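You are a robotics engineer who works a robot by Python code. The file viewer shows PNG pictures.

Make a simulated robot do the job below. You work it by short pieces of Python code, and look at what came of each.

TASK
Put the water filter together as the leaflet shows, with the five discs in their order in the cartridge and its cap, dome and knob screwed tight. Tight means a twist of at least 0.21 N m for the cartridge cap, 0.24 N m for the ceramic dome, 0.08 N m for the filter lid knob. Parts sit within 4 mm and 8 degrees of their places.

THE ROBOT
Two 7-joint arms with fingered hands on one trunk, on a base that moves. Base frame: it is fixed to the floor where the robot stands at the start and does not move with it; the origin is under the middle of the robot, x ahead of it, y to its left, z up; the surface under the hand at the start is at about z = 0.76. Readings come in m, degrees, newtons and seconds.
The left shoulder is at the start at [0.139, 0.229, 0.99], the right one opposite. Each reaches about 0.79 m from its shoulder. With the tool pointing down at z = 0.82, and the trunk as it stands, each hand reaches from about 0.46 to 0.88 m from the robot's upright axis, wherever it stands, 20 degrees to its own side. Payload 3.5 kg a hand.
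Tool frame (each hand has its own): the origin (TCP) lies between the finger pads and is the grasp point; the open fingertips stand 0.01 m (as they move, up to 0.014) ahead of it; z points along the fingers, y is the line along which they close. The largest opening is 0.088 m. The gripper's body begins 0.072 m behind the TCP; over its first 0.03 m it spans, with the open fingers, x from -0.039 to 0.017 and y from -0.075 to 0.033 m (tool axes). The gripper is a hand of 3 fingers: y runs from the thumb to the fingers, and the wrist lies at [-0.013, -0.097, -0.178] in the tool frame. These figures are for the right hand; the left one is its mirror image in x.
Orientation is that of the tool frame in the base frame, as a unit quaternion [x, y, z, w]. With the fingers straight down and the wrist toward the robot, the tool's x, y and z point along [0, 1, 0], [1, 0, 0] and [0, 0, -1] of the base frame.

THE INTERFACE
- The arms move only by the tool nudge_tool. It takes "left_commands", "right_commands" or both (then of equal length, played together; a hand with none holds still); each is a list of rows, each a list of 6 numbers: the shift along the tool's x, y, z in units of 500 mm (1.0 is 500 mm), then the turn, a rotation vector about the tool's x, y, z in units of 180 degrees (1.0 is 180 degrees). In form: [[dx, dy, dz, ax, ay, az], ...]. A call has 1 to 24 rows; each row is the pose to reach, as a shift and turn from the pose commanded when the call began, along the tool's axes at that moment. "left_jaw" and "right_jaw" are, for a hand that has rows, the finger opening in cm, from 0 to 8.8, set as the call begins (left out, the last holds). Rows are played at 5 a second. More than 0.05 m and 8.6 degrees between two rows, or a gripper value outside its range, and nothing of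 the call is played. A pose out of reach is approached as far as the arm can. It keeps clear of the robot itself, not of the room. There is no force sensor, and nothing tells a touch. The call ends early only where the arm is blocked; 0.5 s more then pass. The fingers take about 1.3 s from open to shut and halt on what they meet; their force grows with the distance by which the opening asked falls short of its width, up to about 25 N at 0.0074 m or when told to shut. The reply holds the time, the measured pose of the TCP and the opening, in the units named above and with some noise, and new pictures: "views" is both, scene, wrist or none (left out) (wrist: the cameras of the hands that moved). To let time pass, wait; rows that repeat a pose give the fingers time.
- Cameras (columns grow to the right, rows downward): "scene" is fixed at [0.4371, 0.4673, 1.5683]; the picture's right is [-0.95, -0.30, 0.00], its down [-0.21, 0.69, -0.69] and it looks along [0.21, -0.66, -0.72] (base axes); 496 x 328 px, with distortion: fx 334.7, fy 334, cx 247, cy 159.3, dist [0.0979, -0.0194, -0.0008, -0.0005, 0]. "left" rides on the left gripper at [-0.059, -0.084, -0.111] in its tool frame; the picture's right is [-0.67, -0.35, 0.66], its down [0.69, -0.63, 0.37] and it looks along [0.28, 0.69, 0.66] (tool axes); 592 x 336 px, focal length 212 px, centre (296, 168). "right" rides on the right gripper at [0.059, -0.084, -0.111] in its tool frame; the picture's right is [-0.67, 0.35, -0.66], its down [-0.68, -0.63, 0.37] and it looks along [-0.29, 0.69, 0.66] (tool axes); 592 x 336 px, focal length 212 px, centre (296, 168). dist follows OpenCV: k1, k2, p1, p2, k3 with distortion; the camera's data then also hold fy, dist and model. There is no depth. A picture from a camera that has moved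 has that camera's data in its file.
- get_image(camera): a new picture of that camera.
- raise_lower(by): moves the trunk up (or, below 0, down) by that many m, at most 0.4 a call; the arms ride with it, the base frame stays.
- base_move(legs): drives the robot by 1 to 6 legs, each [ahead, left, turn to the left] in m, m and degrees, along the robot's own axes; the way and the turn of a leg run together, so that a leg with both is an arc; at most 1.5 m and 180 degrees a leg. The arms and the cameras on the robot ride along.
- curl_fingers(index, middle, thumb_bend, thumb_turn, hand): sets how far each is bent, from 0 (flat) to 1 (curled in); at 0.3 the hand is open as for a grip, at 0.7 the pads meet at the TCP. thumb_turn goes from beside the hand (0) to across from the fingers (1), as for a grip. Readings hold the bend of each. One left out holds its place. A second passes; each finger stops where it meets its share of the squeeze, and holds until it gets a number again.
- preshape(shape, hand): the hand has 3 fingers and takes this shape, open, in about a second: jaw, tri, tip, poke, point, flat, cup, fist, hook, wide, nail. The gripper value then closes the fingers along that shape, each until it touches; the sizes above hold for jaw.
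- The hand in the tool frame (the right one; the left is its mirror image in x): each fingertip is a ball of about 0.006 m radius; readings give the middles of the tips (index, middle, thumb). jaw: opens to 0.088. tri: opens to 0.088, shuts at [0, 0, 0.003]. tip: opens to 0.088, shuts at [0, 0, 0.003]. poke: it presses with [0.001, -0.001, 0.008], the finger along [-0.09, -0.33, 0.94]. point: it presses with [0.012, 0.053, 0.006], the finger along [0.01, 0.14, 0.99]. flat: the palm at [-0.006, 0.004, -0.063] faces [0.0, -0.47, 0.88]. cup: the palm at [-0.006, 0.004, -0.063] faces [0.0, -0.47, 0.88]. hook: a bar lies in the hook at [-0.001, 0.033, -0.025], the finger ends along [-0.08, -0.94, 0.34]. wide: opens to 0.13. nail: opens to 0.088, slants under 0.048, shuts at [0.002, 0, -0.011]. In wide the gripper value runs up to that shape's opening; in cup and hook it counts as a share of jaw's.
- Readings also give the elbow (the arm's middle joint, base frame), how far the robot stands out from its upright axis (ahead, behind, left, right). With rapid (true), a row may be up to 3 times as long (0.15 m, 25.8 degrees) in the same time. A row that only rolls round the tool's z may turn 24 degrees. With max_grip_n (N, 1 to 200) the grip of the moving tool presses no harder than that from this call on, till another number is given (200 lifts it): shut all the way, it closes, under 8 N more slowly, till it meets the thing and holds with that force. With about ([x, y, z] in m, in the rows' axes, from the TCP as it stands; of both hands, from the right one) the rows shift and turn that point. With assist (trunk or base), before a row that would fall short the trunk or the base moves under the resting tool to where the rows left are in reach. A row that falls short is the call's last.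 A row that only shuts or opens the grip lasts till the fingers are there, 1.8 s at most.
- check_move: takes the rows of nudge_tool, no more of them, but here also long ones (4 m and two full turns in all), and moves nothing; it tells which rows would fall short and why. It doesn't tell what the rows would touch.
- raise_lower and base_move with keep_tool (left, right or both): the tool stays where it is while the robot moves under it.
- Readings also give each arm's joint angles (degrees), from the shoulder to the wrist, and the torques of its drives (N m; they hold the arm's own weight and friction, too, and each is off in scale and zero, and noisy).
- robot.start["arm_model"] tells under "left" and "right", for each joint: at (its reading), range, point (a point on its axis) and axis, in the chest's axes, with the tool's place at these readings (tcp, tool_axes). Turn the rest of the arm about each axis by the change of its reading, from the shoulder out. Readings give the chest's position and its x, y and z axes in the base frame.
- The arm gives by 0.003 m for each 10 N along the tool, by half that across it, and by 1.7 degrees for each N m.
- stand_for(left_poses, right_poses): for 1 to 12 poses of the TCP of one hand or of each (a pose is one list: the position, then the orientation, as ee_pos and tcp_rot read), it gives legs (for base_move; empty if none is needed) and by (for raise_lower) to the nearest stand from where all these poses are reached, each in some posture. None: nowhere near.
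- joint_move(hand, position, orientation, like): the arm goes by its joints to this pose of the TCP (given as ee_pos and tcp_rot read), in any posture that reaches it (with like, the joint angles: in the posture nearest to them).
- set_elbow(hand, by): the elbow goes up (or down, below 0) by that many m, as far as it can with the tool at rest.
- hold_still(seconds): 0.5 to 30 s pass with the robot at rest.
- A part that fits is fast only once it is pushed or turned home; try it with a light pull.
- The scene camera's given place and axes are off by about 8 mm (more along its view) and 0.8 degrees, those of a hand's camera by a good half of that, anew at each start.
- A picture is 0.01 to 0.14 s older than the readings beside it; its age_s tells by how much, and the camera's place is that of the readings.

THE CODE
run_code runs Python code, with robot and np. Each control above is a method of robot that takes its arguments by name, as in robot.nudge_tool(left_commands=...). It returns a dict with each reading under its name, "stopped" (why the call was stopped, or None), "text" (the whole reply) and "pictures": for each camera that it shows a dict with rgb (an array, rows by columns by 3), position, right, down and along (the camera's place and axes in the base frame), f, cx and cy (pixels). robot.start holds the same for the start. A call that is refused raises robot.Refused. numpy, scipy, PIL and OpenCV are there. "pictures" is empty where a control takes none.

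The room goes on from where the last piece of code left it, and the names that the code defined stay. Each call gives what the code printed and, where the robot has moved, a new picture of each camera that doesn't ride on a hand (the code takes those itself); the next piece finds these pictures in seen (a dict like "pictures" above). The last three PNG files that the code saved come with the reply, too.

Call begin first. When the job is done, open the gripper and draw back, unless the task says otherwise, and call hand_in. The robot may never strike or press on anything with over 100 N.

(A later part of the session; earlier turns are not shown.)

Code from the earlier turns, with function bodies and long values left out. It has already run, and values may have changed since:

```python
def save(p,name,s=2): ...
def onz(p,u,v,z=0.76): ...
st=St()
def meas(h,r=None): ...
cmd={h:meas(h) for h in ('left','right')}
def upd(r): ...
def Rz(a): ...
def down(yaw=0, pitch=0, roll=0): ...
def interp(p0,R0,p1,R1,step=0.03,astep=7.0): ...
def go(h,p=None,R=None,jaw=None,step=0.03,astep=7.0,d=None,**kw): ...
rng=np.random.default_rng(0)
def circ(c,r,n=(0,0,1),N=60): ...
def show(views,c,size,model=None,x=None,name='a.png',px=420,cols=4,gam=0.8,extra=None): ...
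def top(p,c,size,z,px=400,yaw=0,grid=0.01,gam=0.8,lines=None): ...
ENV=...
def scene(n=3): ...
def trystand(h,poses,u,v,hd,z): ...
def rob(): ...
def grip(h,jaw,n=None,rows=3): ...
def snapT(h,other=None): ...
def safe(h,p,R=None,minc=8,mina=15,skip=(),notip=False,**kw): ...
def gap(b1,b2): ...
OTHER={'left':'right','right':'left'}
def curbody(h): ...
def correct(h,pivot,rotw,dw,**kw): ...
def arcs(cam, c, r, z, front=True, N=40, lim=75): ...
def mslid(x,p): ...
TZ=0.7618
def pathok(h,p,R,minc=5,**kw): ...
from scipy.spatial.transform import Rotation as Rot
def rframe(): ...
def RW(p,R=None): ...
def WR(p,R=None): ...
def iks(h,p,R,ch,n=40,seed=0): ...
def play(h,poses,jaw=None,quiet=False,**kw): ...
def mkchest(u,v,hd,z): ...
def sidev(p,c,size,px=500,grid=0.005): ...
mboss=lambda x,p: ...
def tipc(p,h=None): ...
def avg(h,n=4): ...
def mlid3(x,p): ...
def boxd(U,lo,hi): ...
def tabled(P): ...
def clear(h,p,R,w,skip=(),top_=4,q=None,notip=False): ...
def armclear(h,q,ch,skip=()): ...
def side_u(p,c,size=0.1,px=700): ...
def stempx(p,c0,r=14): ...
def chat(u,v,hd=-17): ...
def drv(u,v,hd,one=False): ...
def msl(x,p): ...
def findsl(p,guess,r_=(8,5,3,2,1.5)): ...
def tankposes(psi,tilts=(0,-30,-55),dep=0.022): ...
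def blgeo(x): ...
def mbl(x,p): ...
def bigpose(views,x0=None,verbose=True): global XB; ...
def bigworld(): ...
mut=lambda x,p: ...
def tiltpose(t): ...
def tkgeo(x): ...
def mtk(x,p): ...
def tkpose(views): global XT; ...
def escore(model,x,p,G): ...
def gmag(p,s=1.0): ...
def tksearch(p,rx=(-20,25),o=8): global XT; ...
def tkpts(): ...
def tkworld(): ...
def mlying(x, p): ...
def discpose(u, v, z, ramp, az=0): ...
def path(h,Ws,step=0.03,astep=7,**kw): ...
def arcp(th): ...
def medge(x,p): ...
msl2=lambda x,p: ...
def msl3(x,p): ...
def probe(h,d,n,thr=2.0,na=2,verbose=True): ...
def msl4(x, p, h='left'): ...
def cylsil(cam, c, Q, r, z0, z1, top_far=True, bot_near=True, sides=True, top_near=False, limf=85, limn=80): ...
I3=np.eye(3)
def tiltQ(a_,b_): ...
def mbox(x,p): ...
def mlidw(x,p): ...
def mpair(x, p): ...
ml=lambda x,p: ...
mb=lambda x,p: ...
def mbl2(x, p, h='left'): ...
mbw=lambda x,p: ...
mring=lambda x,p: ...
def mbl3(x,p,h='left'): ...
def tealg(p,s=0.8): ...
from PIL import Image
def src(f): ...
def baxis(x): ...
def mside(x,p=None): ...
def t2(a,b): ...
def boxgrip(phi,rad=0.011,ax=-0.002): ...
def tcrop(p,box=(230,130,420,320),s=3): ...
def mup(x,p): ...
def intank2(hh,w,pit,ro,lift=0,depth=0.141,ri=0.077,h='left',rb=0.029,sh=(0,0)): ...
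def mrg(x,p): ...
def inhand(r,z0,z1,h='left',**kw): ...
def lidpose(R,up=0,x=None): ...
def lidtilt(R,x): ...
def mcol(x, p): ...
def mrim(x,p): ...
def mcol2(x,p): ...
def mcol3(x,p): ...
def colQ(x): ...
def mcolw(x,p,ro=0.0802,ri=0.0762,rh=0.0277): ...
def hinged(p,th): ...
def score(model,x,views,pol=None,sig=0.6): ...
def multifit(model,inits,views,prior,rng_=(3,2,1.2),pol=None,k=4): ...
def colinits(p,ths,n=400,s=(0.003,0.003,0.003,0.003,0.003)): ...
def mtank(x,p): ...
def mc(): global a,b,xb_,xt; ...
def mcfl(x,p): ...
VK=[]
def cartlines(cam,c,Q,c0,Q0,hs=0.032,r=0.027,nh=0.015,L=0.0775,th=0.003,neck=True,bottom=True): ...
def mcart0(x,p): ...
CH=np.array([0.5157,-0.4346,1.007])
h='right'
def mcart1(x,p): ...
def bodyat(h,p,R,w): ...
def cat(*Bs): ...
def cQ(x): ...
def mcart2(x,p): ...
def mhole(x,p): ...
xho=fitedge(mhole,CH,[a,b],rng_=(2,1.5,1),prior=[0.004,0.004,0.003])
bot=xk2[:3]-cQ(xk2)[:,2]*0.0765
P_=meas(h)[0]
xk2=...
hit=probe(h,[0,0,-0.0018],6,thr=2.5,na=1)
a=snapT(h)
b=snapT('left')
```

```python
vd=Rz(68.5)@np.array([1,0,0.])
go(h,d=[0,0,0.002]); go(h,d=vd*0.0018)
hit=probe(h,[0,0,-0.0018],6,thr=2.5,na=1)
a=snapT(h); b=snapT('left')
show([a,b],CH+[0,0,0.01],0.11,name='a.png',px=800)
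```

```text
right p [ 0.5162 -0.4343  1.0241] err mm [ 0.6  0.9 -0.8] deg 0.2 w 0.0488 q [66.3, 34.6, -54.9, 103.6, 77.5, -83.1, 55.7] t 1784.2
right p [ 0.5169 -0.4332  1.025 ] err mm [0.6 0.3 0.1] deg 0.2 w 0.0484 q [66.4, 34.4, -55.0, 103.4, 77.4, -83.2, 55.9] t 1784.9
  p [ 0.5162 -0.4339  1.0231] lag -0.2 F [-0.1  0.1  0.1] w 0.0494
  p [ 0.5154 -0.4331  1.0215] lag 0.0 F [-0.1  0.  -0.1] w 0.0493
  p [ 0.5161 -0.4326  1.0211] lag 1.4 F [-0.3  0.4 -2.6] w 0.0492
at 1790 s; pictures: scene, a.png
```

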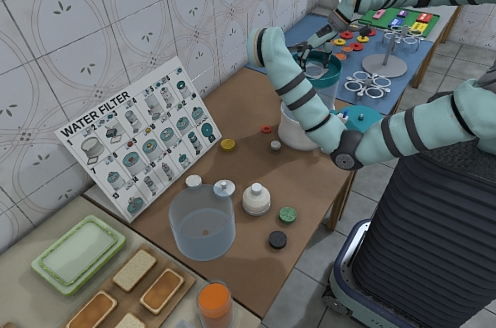

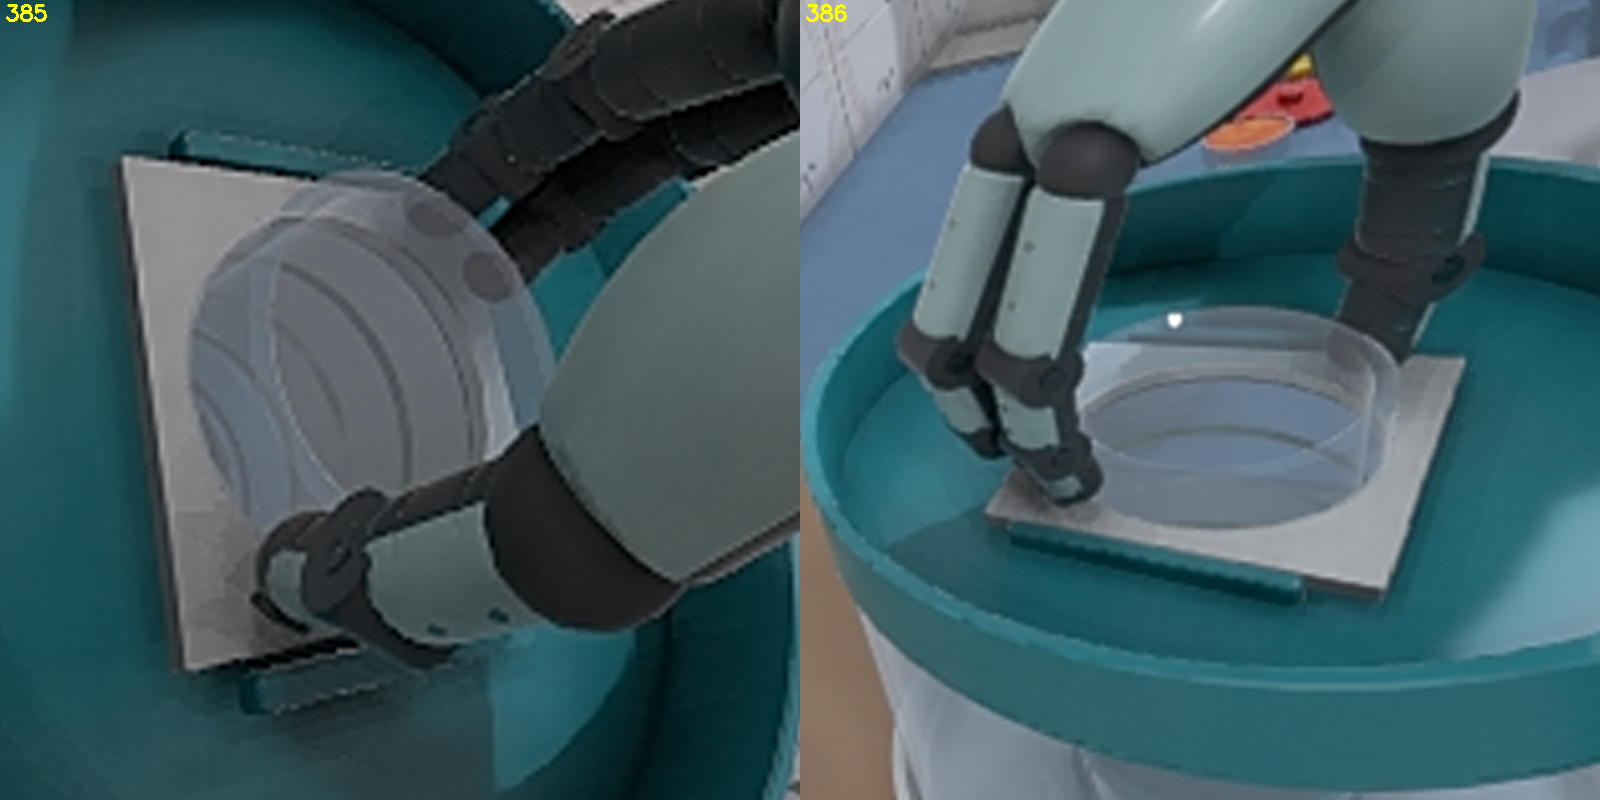

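```python
go(h,d=[0,0,0.001]); grip(h,5.4); grip(h,6.6)
go(h,d=[0,0,0.055],step=0.012)
a=snapT(h); b=snapT('left'); KA,KB=a,b
def mneck(x,p):
    cam=p['position']; c=np.r_[x[:2],x[2]-0.016]
    L=[arcs(cam,x[:2],x[4],x[2],front=False,lim=85),arcs(cam,x[:2],x[5],x[2],front=True,lim=70),arcs(cam,x[:2],x[4],x[2]-0.016,front=True,lim=70)]
    t=np.linspace(-0.9,0.9,14)
    for k in range(4):
        n=Rz(x[3]*1000+90*k)@np.array([1,0,0.]); e=np.cross([0,0,1.],n); L.append(c+0.033*(n[None]+t[:,None]*e[None]))
    return L
xn=multifit(mneck,[np.r_[0.5153,-0.4335,1.0245,-0.0212,0.0272,0.025]+rng.normal(size=6)*[0.001,0.001,0.001,0.001,0,0] for i in range(100)],[a,b],[0.004,0.004,0.003,0.004,0.001,0.002],k=4,rng_=(2,1.2,1))
show([a,b],CH+[0,0,0.01],0.09,mneck,xn,name='a.png',px=800)
Image.fromarray(np.hstack([top(p_,np.r_[xn[:2],0],0.07,xn[2],px=770,yaw=-21.5,grid=0.005) for p_ in (a,b)])).save('b.png')
```

```text
right p [ 0.5159 -0.4337  1.0199] err mm [-0.4 -0.2 -0.6] deg 0.3 w 0.0484 q [65.9, 34.2, -55.1, 103.2, 76.8, -82.7, 55.5] t 1790.6
right p [ 0.5158 -0.4336  1.0202] err mm [-0.5 -0.1 -0.3] deg 0.2 w 0.0534 q [65.9, 34.2, -55.1, 103.3, 76.7, -82.6, 55.5] t 1791.8
   tips [[0.008, 0.033, 0.0027], [-0.0078, 0.0329, 0.004], [0.0008, -0.0335, 0.002]] bend [0.46, 0.46, 0.45, 0.99]
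right p [ 0.5158 -0.4336  1.0201] err mm [-0.5 -0.1 -0.4] deg 0.2 w 0.0653 q [65.9, 34.2, -55.1, 103.3, 76.7, -82.6, 55.5] t 1793.0
   tips [[0.0083, 0.0378, 0.0037], [-0.0084, 0.038, 0.0044], [0.0005, -0.0398, 0.0033]] bend [0.4, 0.4, 0.4, 0.98]
right p [ 0.517  -0.4327  1.0763] err mm [0.7 0.8 0.8] deg 0.2 w 0.0653 q [72.4, 36.1, -53.2, 104.2, 84.9, -87.3, 58.5] t 1794.5
best [ 0.515  -0.4322  1.0238 -0.0223  0.0271  0.0251] [0.0686 0.0686 0.0686 0.0686]
at 1795 s; pictures: scene, a.png, b.png
```

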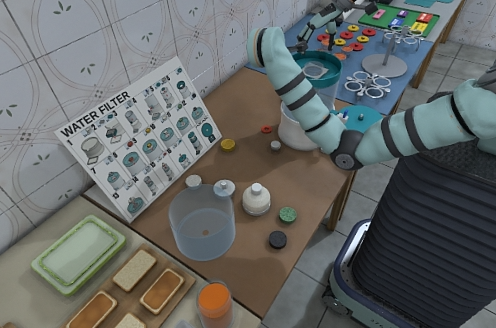

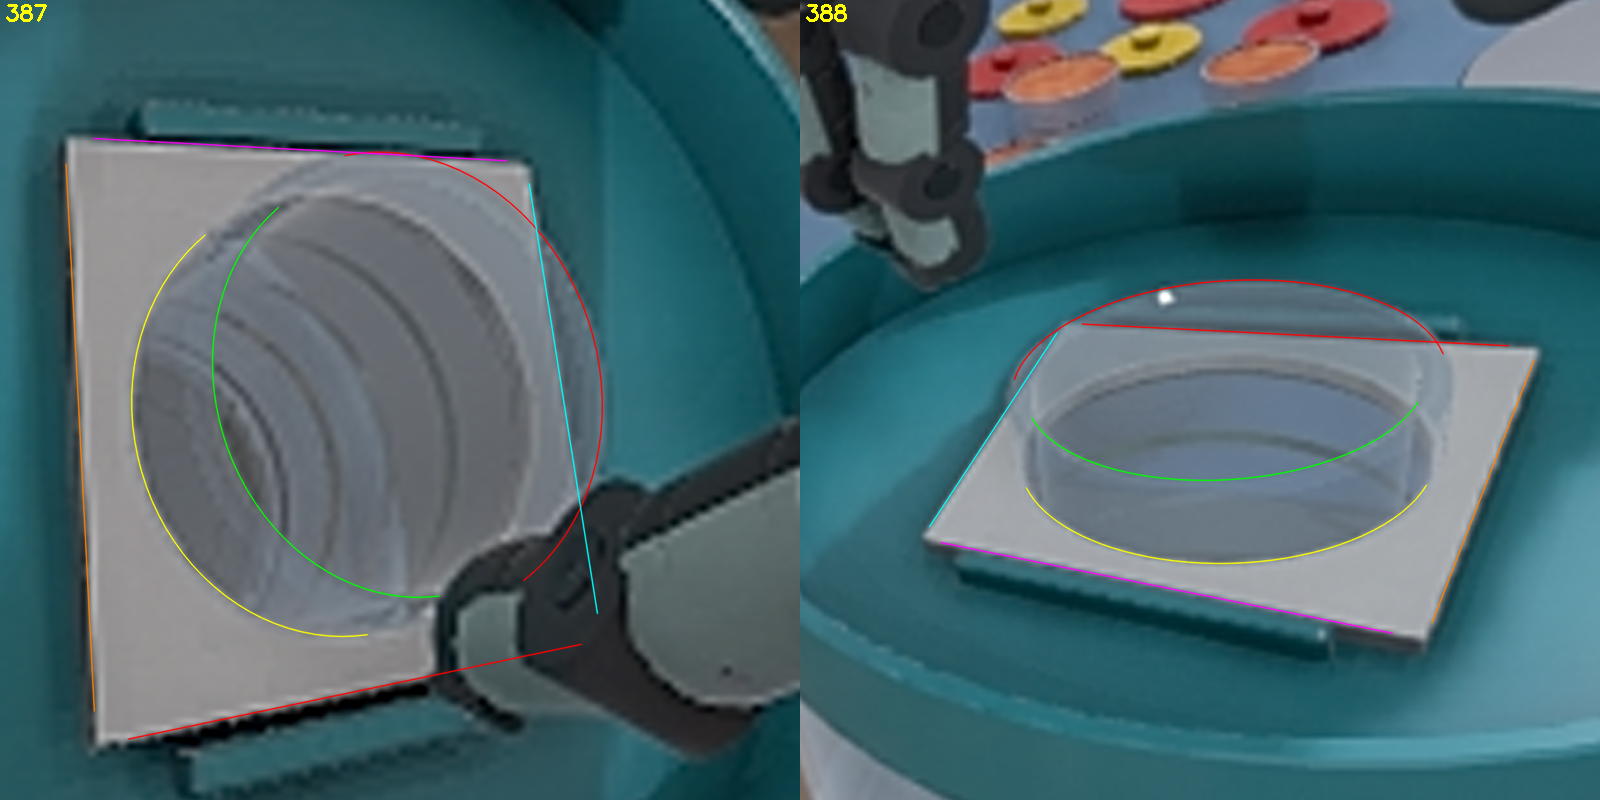

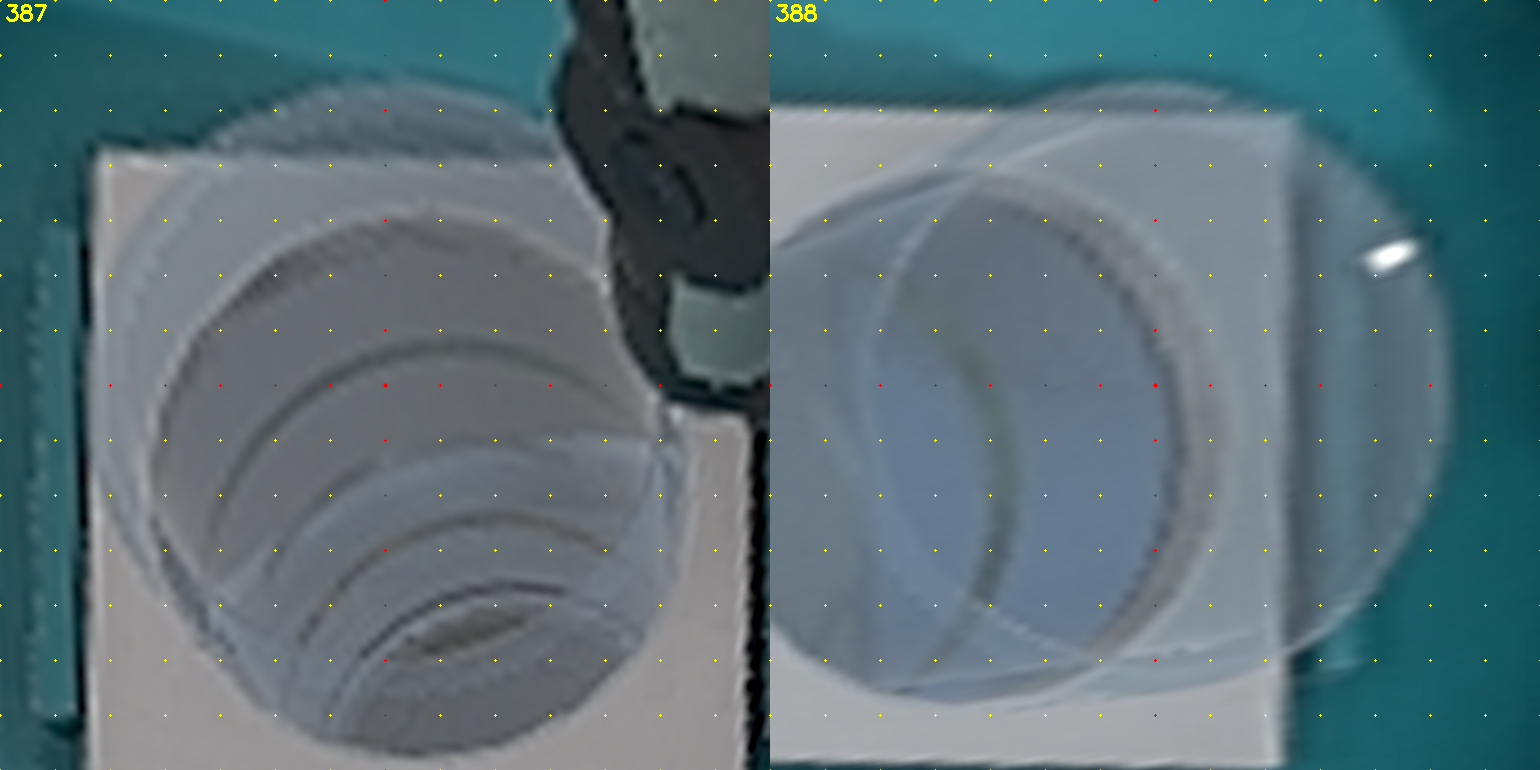

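```python
NK=xn[:3].copy(); ENV['neck']=('cyl',NK[:2].copy(),0.0272,1.0,1.024)
XD=np.array([0.6116,-0.605,0.777])
for yaw in (-10,0,10,20):
    print(yaw,clear('right',XD,down(yaw),0.065,top_=3,skip=('table',)))
    trystand('right',[(XD+[0,0,0.28],down(yaw)),(XD,down(yaw))],*rob(),st.r['chest position'][2])
def mdisc(x,p,r=None,hh=None):
    return cylsil(p['position'],np.r_[x[:2],0],I3,x[3],x[4],x[2],top_near=False)
```

```text
-10 [(-4, 'lower', 'cam'), (13, 'stand', 'cam'), (59, 'cfloor', 'wrist')]
(np.float64(0.13788523234271993), np.float64(-0.26904212068334976), -17.9, 1.2338)  | ok  [ 71  38 -49  79  75 -89  67] (174, 'pole') | ok  [ 56  18 -59  41  47 -43  50] (56, 'lower')
0 [(12, 'lower', 'cam'), (20, 'stand', 'cam'), (75, 'cfloor', 'wrist')]
(np.float64(0.13788523234271993), np.float64(-0.26904212068334976), -17.9, 1.2338)  | ok  [ 70  39 -47  78  78 -84  53] (170, 'pole') | ok  [ 55  18 -55  39  56 -39  27] (70, 'lower')
10 [(30, 'lower', 'cam'), (32, 'stand', 'cam'), (90, 'cfloor', 'wrist')]
(np.float64(0.13788523234271993), np.float64(-0.26904212068334976), -17.9, 1.2338)  | ok  [ 70  39 -45  75  84 -80  38] (168, 'pole') | ok  [ 56  17 -50  34  70 -38   2] (83, 'lower')
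20 [(47, 'stand', 'cam'), (51, 'lower', 'cam'), (101, 'cfloor', 'cam')]
(np.float64(0.13788523234271993), np.float64(-0.26904212068334976), -17.9, 1.2338)  | ok  [ 70  39 -44  71  91 -79  24] (169, 'pole') | ok  [ 58  13 -43  24  84 -41 -26] (92, 'lower')
at 1795 s; pictures: none, as the robot has not moved
```

```python
RD1=down(13)
print(safe(h,np.r_[XD[:2]+[0,-0.02],1.08],RD1,jaw=6.4)); print(safe(h,XD+[0,0,0.10],RD1)); a0=snapT(h)
print(safe(h,XD+[0,0,0.035],RD1,step=0.02)); a=snapT(h)
xd=multifit(mdisc,[np.r_[XD[:2],0.778,0.0235,TZ]+rng.normal(size=5)*[0.002,0.002,0.0005,0,0] for i in range(100)],[a0,a],[0.005,0.005,0.002,0.002,0.0005],k=4)
show([a0,a],XD,0.07,mdisc,xd,name='a.png',px=700)
```

```text
right p [ 0.6117 -0.6261  1.0791] err mm [ 0.1 -1.1 -0.9] deg 0.3 w 0.0638 q [72.3, 42.1, -46.0, 73.4, 90.6, -80.5, 32.5] t 1797.6
True
right p [ 0.6115 -0.6054  0.8768] err mm [-0.1 -0.4 -0.2] deg 0.3 w 0.0638 q [57.2, 29.7, -50.5, 60.8, 71.1, -56.1, 19.9] t 1799.5
True
right p [ 0.6114 -0.6039  0.8118] err mm [-0.2  1.1 -0.2] deg 0.2 w 0.0638 q [55.2, 22.9, -50.9, 47.0, 70.0, -45.7, 8.3] t 1801.3
True
best [ 0.6111 -0.604   0.773   0.0234  0.7608] [0.0612 0.0611 0.0613 0.0611]
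at 1802 s; pictures: scene, a.png
```

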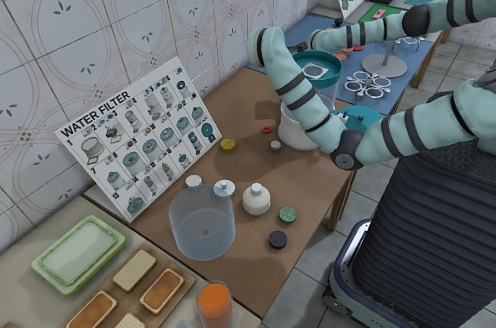

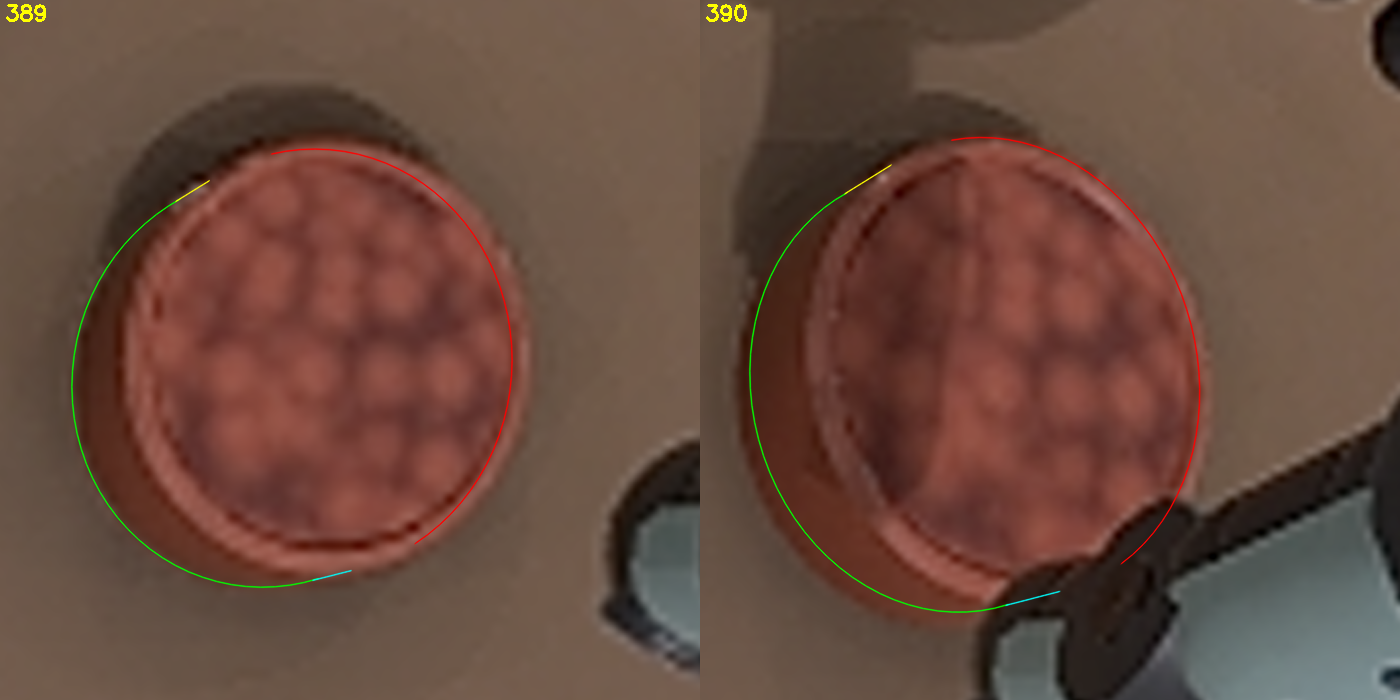

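```python
def mdisc(x,p): return cylsil(p['position'],np.r_[x[:2],0],I3,x[3],x[4],x[2],top_near=True,sides=False,limn=70)
for p_ in (a0,a):
    xd=multifit(mdisc,[np.r_[XD[:2],0.7775,0.024,TZ]+rng.normal(size=5)*[0.0015,0.0015,0.0005,0,0] for i in range(200)],[p_],[0.005,0.005,0.002,0.001,0.0002],k=5,rng_=(1.2,1))
show([a0,a],XD,0.07,mdisc,xd,name='a.png',px=700)
Image.fromarray(sidev(VK[1],np.r_[xd[:2],0.77],0.07,px=700)).save('b.png')
```

```text
best [ 0.6111 -0.6042  0.7766  0.0236  0.7618] [0.0738 0.0748 0.0746 0.075  0.0746]
best [ 0.6087 -0.604   0.7763  0.0234  0.7618] [0.0695 0.0709 0.0705 0.0679 0.0704]
at 1802 s; pictures: a.png, b.png
```

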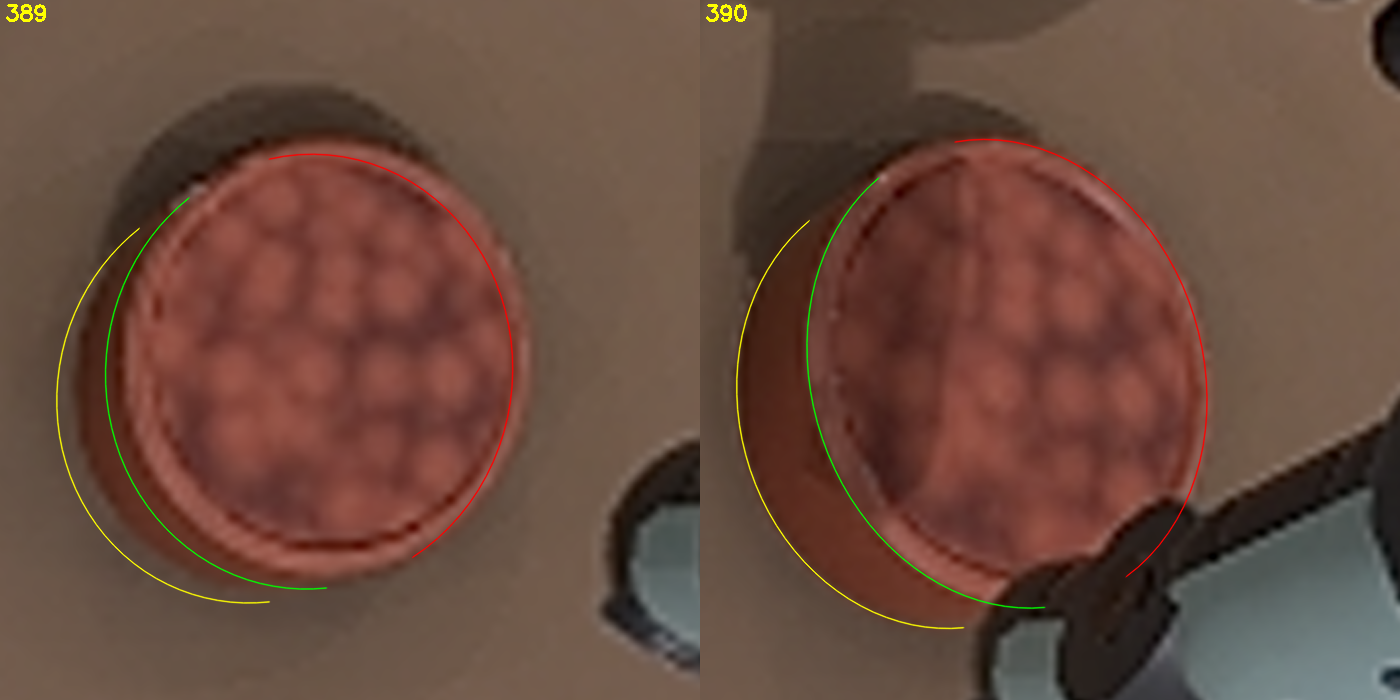

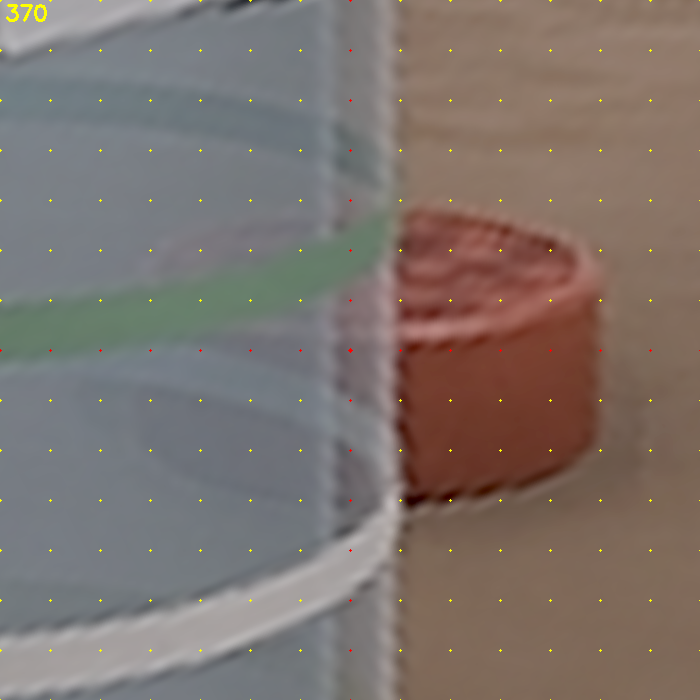

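```python
def settle(h,P,n=2,zok=True):
    p_,_,_=avg(h,n); e=np.array(P)-p_; print('  off',(e*1000).round(1))
    if not zok: e[2]=0
    return e
def pickdisc(h,XD,R,jaw=4.1,zg=0.7765):
    go(h,np.r_[XD[:2],zg+0.005],R,step=0.01,quiet=True)
    e=settle(h,np.r_[XD[:2],zg+0.005]); go(h,d=e*0.7+[0,0,-0.005])
    grip(h,5.4); grip(h,4.7); grip(h,jaw)
    v0=snapT(h); go(h,d=[0,0,0.012],step=0.004); v1=snapT(h); upd(robot.hold_still(seconds=3)); v2=snapT(h); print(st.r[h+'_grip_width'],st.r[h+'_fingertips'])
    bx=(200,150,350,300) if h=='right' else (242,150,392,300)
    Image.fromarray(np.hstack([tcrop(x,bx,4) for x in (v0,v1,v2)])).save('a.png'); return v0,v1,v2
vs=pickdisc(h,np.array([0.6095,-0.604]),RD1)
mdh=inhand(0.0237,0,0.016,h='right',top_near=True,sides=False,limn=70)
for v_ in vs: xh=multifit(mdh,[np.r_[0,0,0.0147,0,0]+rng.normal(size=5)*0.001 for i in range(100)],[v_],[0.003,0.003,0.002,0.005,0.005],k=4,rng_=(1.2,1))
show([vs[2]],cmd[h][0],0.08,mdh,xh,name='b.png',px=600)
```

```text
off [-1.7  1.   0.6]
right p [ 0.6086 -0.6034  0.7774] err mm [ 0.3 -0.1  0.5] deg 0.2 w 0.0638 q [54.7, 18.3, -50.4, 37.5, 71.6, -39.7, -0.7] t 1805.1
right p [ 0.6085 -0.6036  0.7773] err mm [ 0.2 -0.3  0.4] deg 0.2 w 0.0536 q [54.6, 18.3, -50.4, 37.5, 71.6, -39.7, -0.7] t 1806.3
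   tips [[0.0074, 0.0321, 0.003], [-0.0083, 0.0339, 0.0038], [0.0003, -0.0326, 0.0029]] bend [0.46, 0.45, 0.46, 0.99]
right p [ 0.6086 -0.6036  0.7773] err mm [ 0.3 -0.3  0.4] deg 0.2 w 0.0467 q [54.6, 18.3, -50.4, 37.5, 71.6, -39.7, -0.7] t 1807.5
   tips [[0.0074, 0.0289, 0.0035], [-0.0079, 0.0297, 0.0035], [0.0004, -0.0308, 0.003]] bend [0.49, 0.49, 0.49, 1.0]
right p [ 0.6085 -0.6036  0.7773] err mm [ 0.2 -0.3  0.4] deg 0.2 w 0.0426 q [54.6, 18.3, -50.4, 37.5, 71.6, -39.7, -0.7] t 1808.8
   tips [[0.008, 0.027, 0.0033], [-0.007, 0.0276, 0.0026], [-0.0005, -0.0288, 0.0022]] bend [0.51, 0.5, 0.51, 1.0]
right p [ 0.6077 -0.6027  0.7897] err mm [-0.6  0.6  0.8] deg 0.2 w 0.0417 q [54.4, 20.2, -50.6, 42.0, 70.0, -42.1, 3.7] t 1810.5
0.042 [[0.0068, 0.0266, 0.003], [-0.0072, 0.0275, 0.0031], [0.0012, -0.0286, 0.0027]]
best [-0.0016  0.0015  0.0177  0.0003 -0.0013] [0.0691 0.0688 0.0694 0.0683]
best [-0.0012  0.0002  0.0146 -0.002  -0.0005] [0.0676 0.0688 0.0678 0.0672]
best [-0.0006 -0.      0.0142 -0.0026 -0.0003] [0.068  0.0681 0.0683 0.0681]
at 1814 s; pictures: scene, a.png, b.png
```

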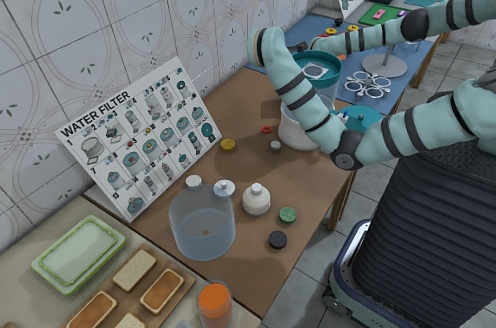

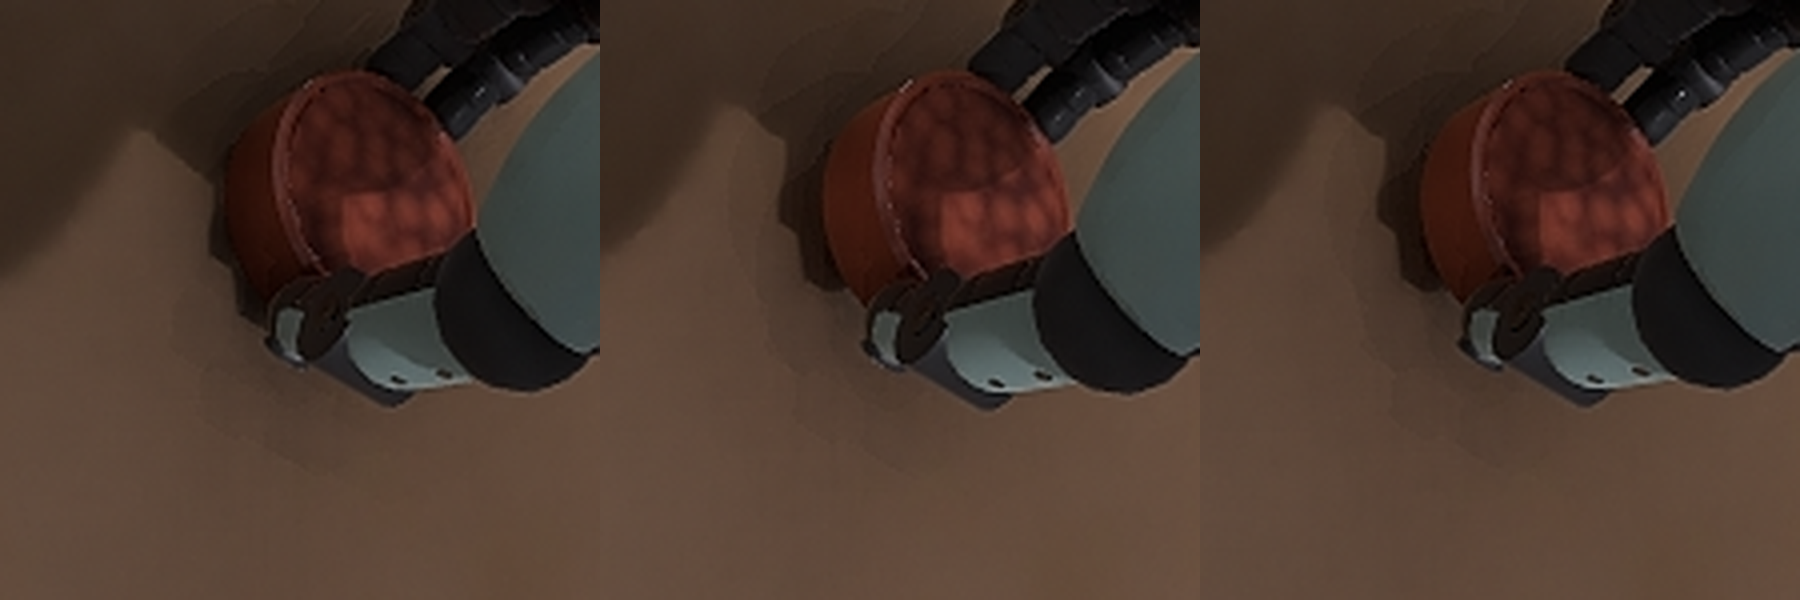

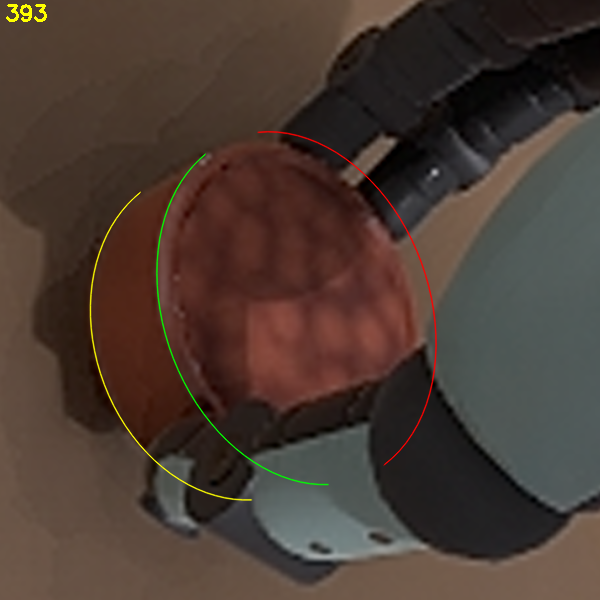

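```python
def nomask(p):
    q=dict(p); q['mask']=np.ones_like(p['mask']); return q
def mdh2(x,p,h='right',r=0.0237):
    P_,R_=p['T'][h]; Q=R_@Rot.from_rotvec([x[3]*np.pi/0.18,x[4]*np.pi/0.18,0]).as_matrix()@np.diag([1,-1,-1.]); c=P_+R_@x[:3]
    s_=1 if h=='right' else -1
    def arc(a0,a1,z): t=np.radians(np.linspace(a0,a1,30)); return c+np.c_[s_*r*np.cos(t),-r*np.sin(t),z+0*t]@Q.T
    return [arc(-62,20,0),arc(-62,170,0.016)]
xh=multifit(mdh2,[np.r_[0,0,0.017,0,0]+rng.normal(size=5)*[0.002,0.002,0.003,0.002,0.002] for i in range(600)],[nomask(vs[2])],[0.003,0.003,0.004,0.005,0.005],k=8,rng_=(1.5,1))
show([vs[2]],cmd[h][0],0.08,mdh2,xh,name='b.png',px=700)
```

```text
best [-0.0023  0.0037  0.021  -0.0009  0.0011] [0.068  0.0677 0.0682 0.0657 0.0652 0.0661 0.068  0.0681]
at 1814 s; pictures: b.png
```

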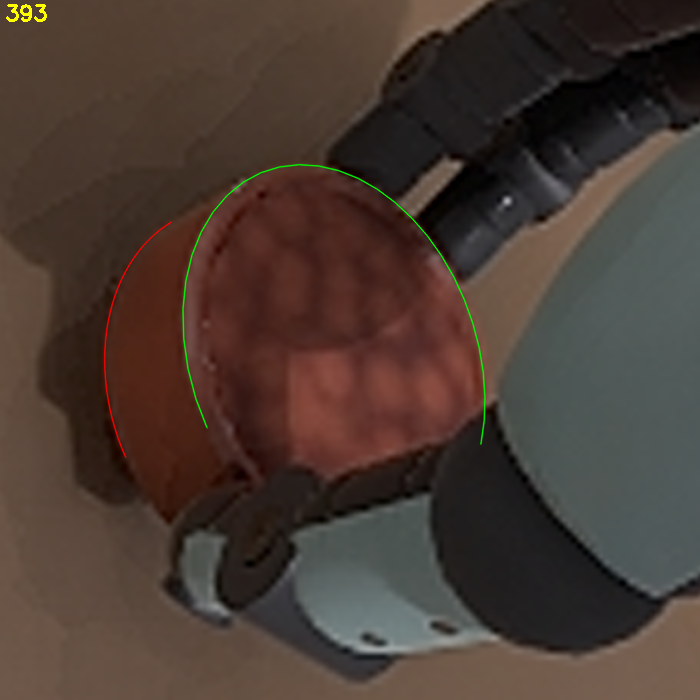

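```python
def carry(h,R,zt=1.048,zc=1.075,via=None):
    p0=cmd[h][0]
    W=[(np.r_[p0[:2]+(0 if via is None else np.array(via)),zc],R),(np.r_[NK[:2],zc],R),(np.r_[NK[:2],zt],R)]
    cl=[min(clear(h,x_,X_,0.045,top_=1,skip=('table','neck'))[0] for x_,X_ in interp(a_[0],a_[1],b_[0],b_[1],0.02,5)) for a_,b_ in zip([cmd[h]]+W[:-1],W)]
    g=[round(gap(bodyat(h,*w_,0.05),curbody(OTHER[h])),3) for w_ in W]; print(cl,g)
    assert min(cl)[0]>8 and min(g)>0.02
    return path(h,W,step=0.025)
RD2=down(20)
carry(h,RD2,via=[0,-0.015]); print(st.r['right_grip_width'])
a=snapT('right'); b=snapT('left')
def mdw(x,p,r=0.0237):
    Q=colQ(x); return cylsil(p['position'],np.array(x[:3]),Q,r,0,0.016,top_far=False,top_near=True,sides=True,limn=75)
def mnk(x,p): return mneck(np.r_[x[:4],0.0271,0.025],p)
P_=meas(h)[0]
xd=multifit(mdw,[np.r_[P_-[0,0,0.0165],0,0]+rng.normal(size=5)*0.0013 for i in range(300)],[a,b],[0.003,0.003,0.003,0.005,0.005],k=6,rng_=(1.5,1))
print((xd[:3]-NK)*1000,(xd[:3]-P_)*1000)
show([a,b],NK+[0,0,0.01],0.08,lambda x,p:mdw(xd,p)+[circ(NK,0.025),circ(NK,0.0272)],None,name='a.png',px=800)
show([a,b],NK+[0,0,0.01],0.08,name='b.png',px=800)
```

```text
[(37, 'lower', 'cam'), (36, 'lower', 'tip'), (31, 'cfloor', 'tip')] [np.float64(0.245), np.float64(0.099), np.float64(0.094)]
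right p [ 0.5148 -0.4336  1.049 ] err mm [-0.2 -1.4  1. ] deg 0.4 w 0.0397 q [71.4, 34.9, -57.0, 104.6, 79.5, -88.6, 67.8] t 1820.2
0.0397
best [ 0.5143 -0.4317  1.0353 -0.0002  0.0009] [0.031  0.0289 0.0293 0.029  0.0283 0.0275]
[-0.6697  0.5078 11.5066] [ -0.602    1.9769 -13.7338]
at 1821 s; pictures: scene, a.png, b.png
```

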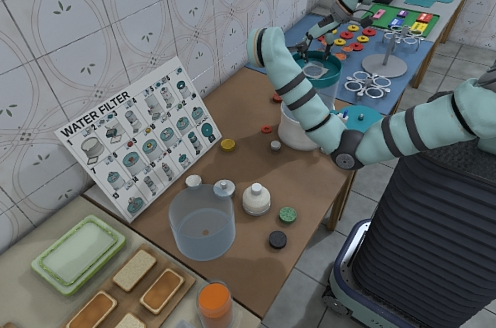

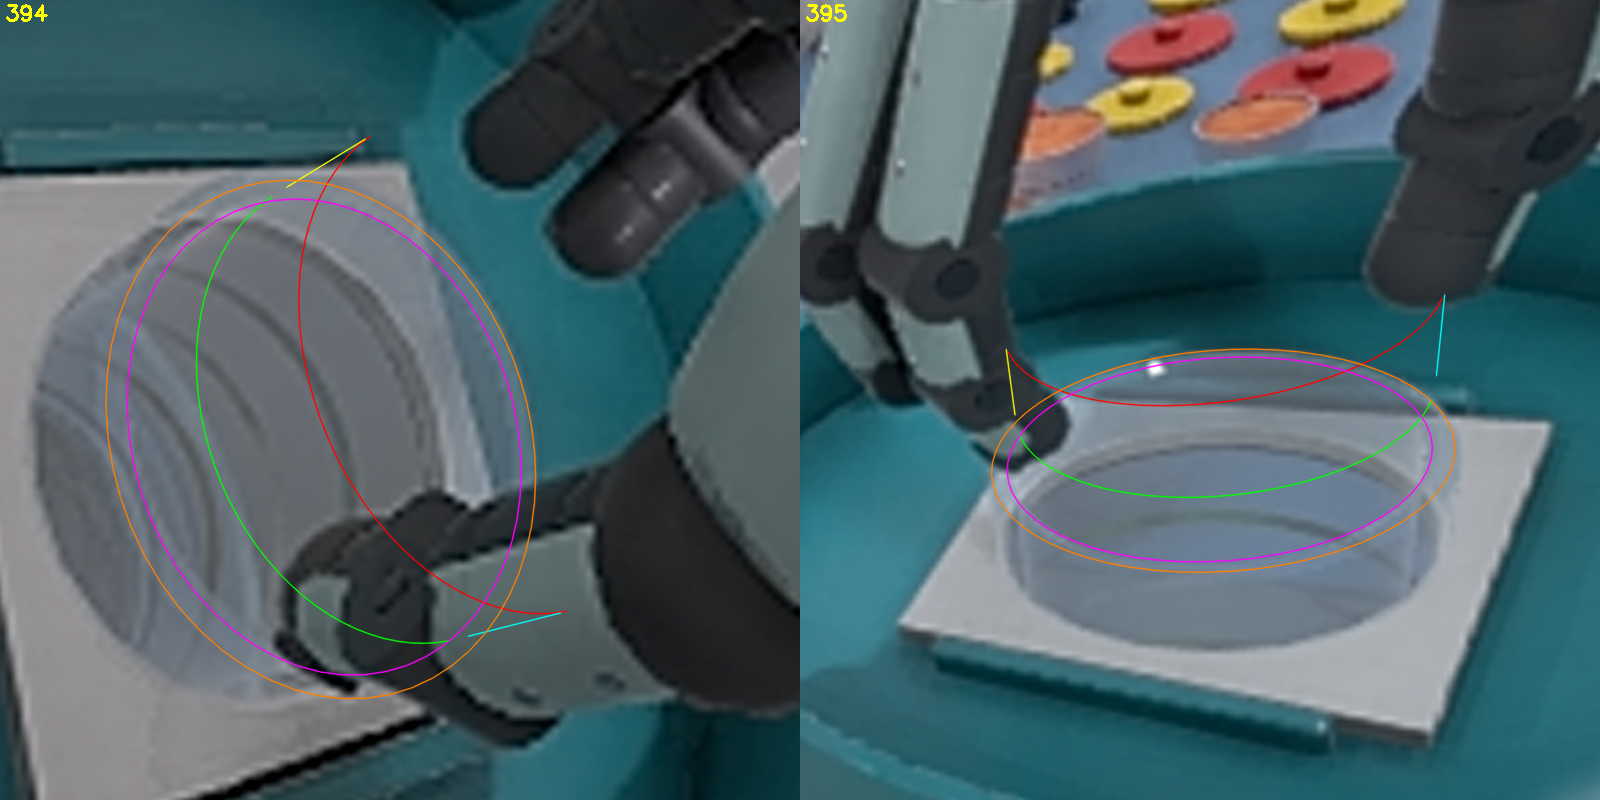

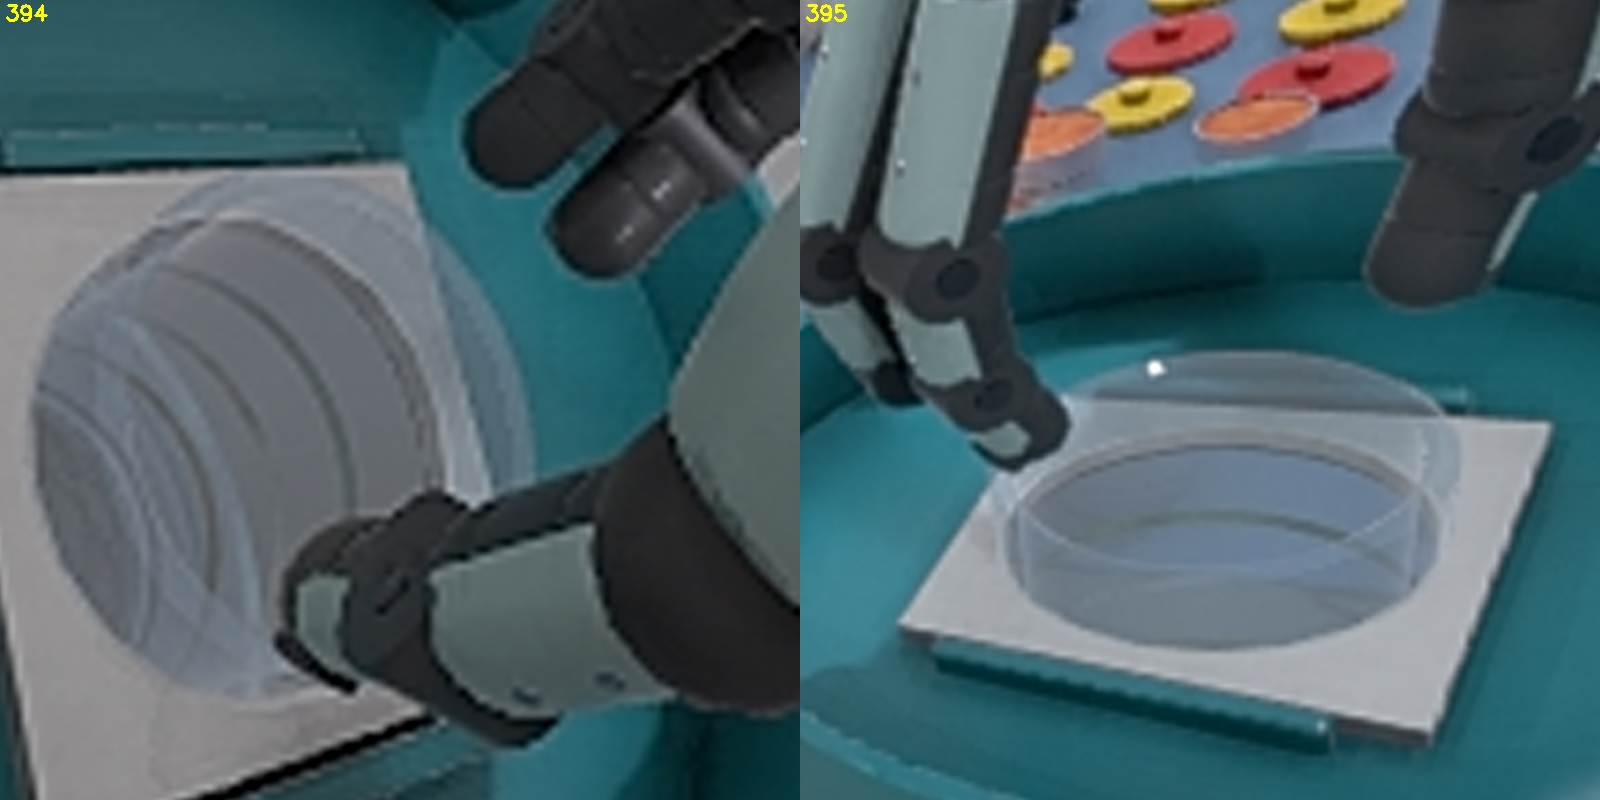

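```python
go(h,d=[0,0,0.03])
print(safe(h,np.r_[XD[:2]+[0,-0.02],1.08],RD1,jaw=6.4)); print(safe(h,XD+[0.0,-0.01,0.15],RD1)); a0=snapT(h)
save(a0,'a.png',2); s=scene(); Image.fromarray(s['rgb']).crop((220,50,380,170)).resize((960,720),Image.LANCZOS).save('b.png')
```

```text
right p [ 0.5139 -0.4322  1.0796] err mm [-1.1  0.   1.6] deg 0.4 w 0.0397 q [75.1, 36.0, -55.8, 104.9, 84.4, -91.0, 69.1] t 1821.7
right p [ 0.6118 -0.6258  1.0787] err mm [ 0.2 -0.8 -1.3] deg 0.2 w 0.0659 q [72.5, 42.1, -46.7, 72.9, 90.8, -79.9, 32.1] t 1823.9
True
right p [ 0.6108 -0.6162  0.9263] err mm [-0.8 -1.2 -0.7] deg 0.2 w 0.066 q [60.1, 34.3, -49.9, 66.3, 75.7, -62.2, 23.6] t 1825.5
True
at 1826 s; pictures: scene, a.png, b.png
```

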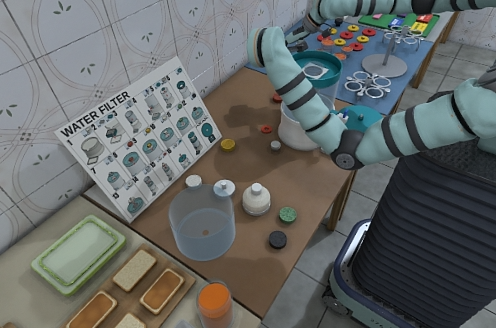

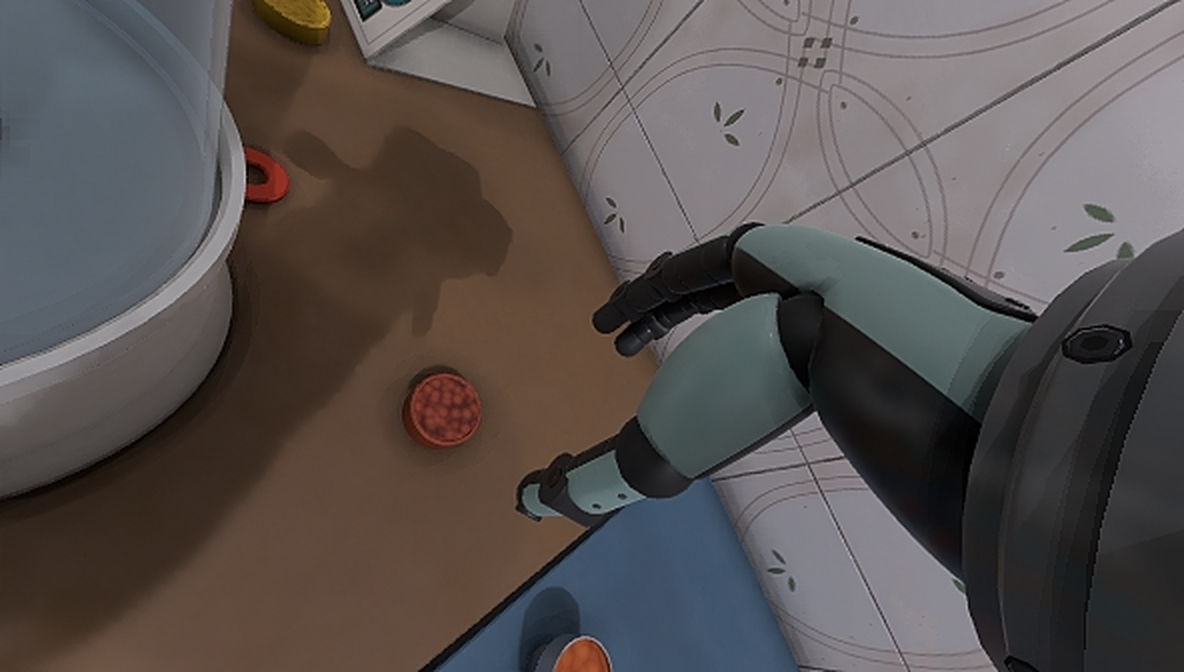

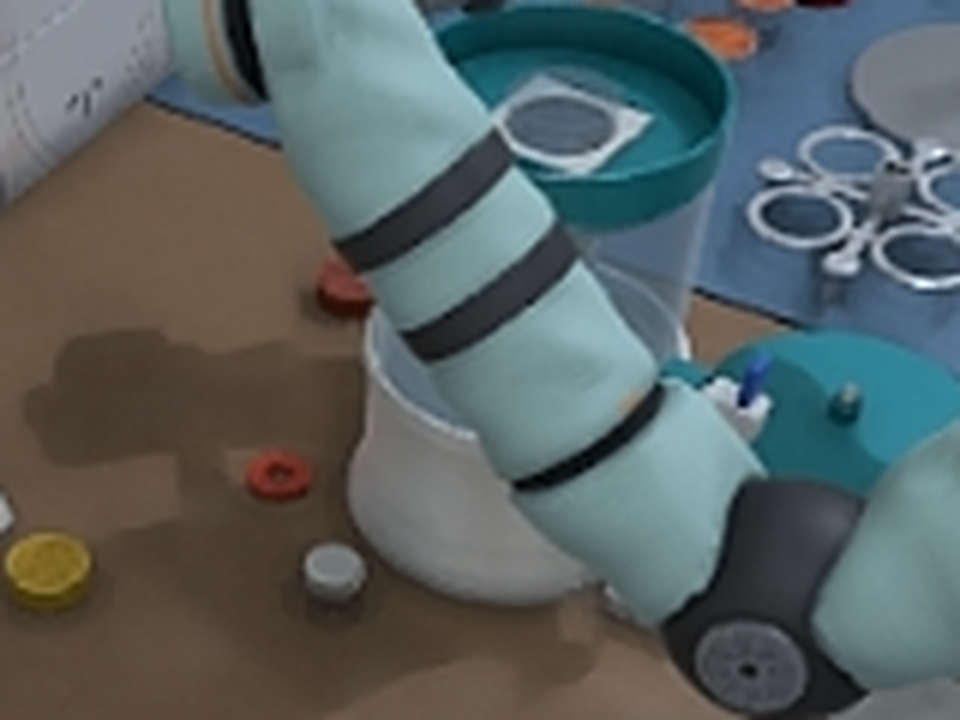

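```python
def mdisc(x,p): return cylsil(p['position'],np.r_[x[:2],0],I3,0.0236,x[2]-0.015,x[2],top_near=True,sides=False,limn=70)
def fitdisc(v,c,s=0.0025,n=300):
    return multifit(mdisc,[np.r_[c[:2],0.7768]+rng.normal(size=3)*[s,s,0.0002] for i in range(n)],[v],[0.005,0.005,0.0004],k=5,rng_=(1.2,1))
c=onz(a0,445/2,408/2,0.777); print(c)
xd=fitdisc(a0,c)
RD1=down(15); print(clear(h,np.r_[xd[:2],0.772],RD1,0.064,top_=3,skip=('table',)))
print(safe(h,np.r_[xd[:2],0.81],RD1,step=0.02)); a=snapT(h); xd=fitdisc(a,xd,0.0015)
show([a0,a],xd,0.07,mdisc,xd,name='a.png',px=600)
```

```text
[ 0.645 -0.599  0.777]
best [ 0.6465 -0.5995  0.7766] [0.0739 0.0739 0.0739 0.0739 0.0739]
[(35, 'lower', 'cam'), (36, 'stand', 'cam'), (97, 'cfloor', 'cam')]
NOT REACH [ 0.6465 -0.5995  0.81  ] right hand would fall short: row 1 (row 1: the arm is stretched; short by 0.009 m and 0.0 degrees; the last pose is in reach with the trunk moved by -0.1 m; with assist the robot looks for a place from which the rows are in reach)
False
best [ 0.6463 -0.5995  0.777 ] [0.0739 0.0739 0.0739 0.0739 0.0739]
at 1827 s; pictures: scene, a.png
```

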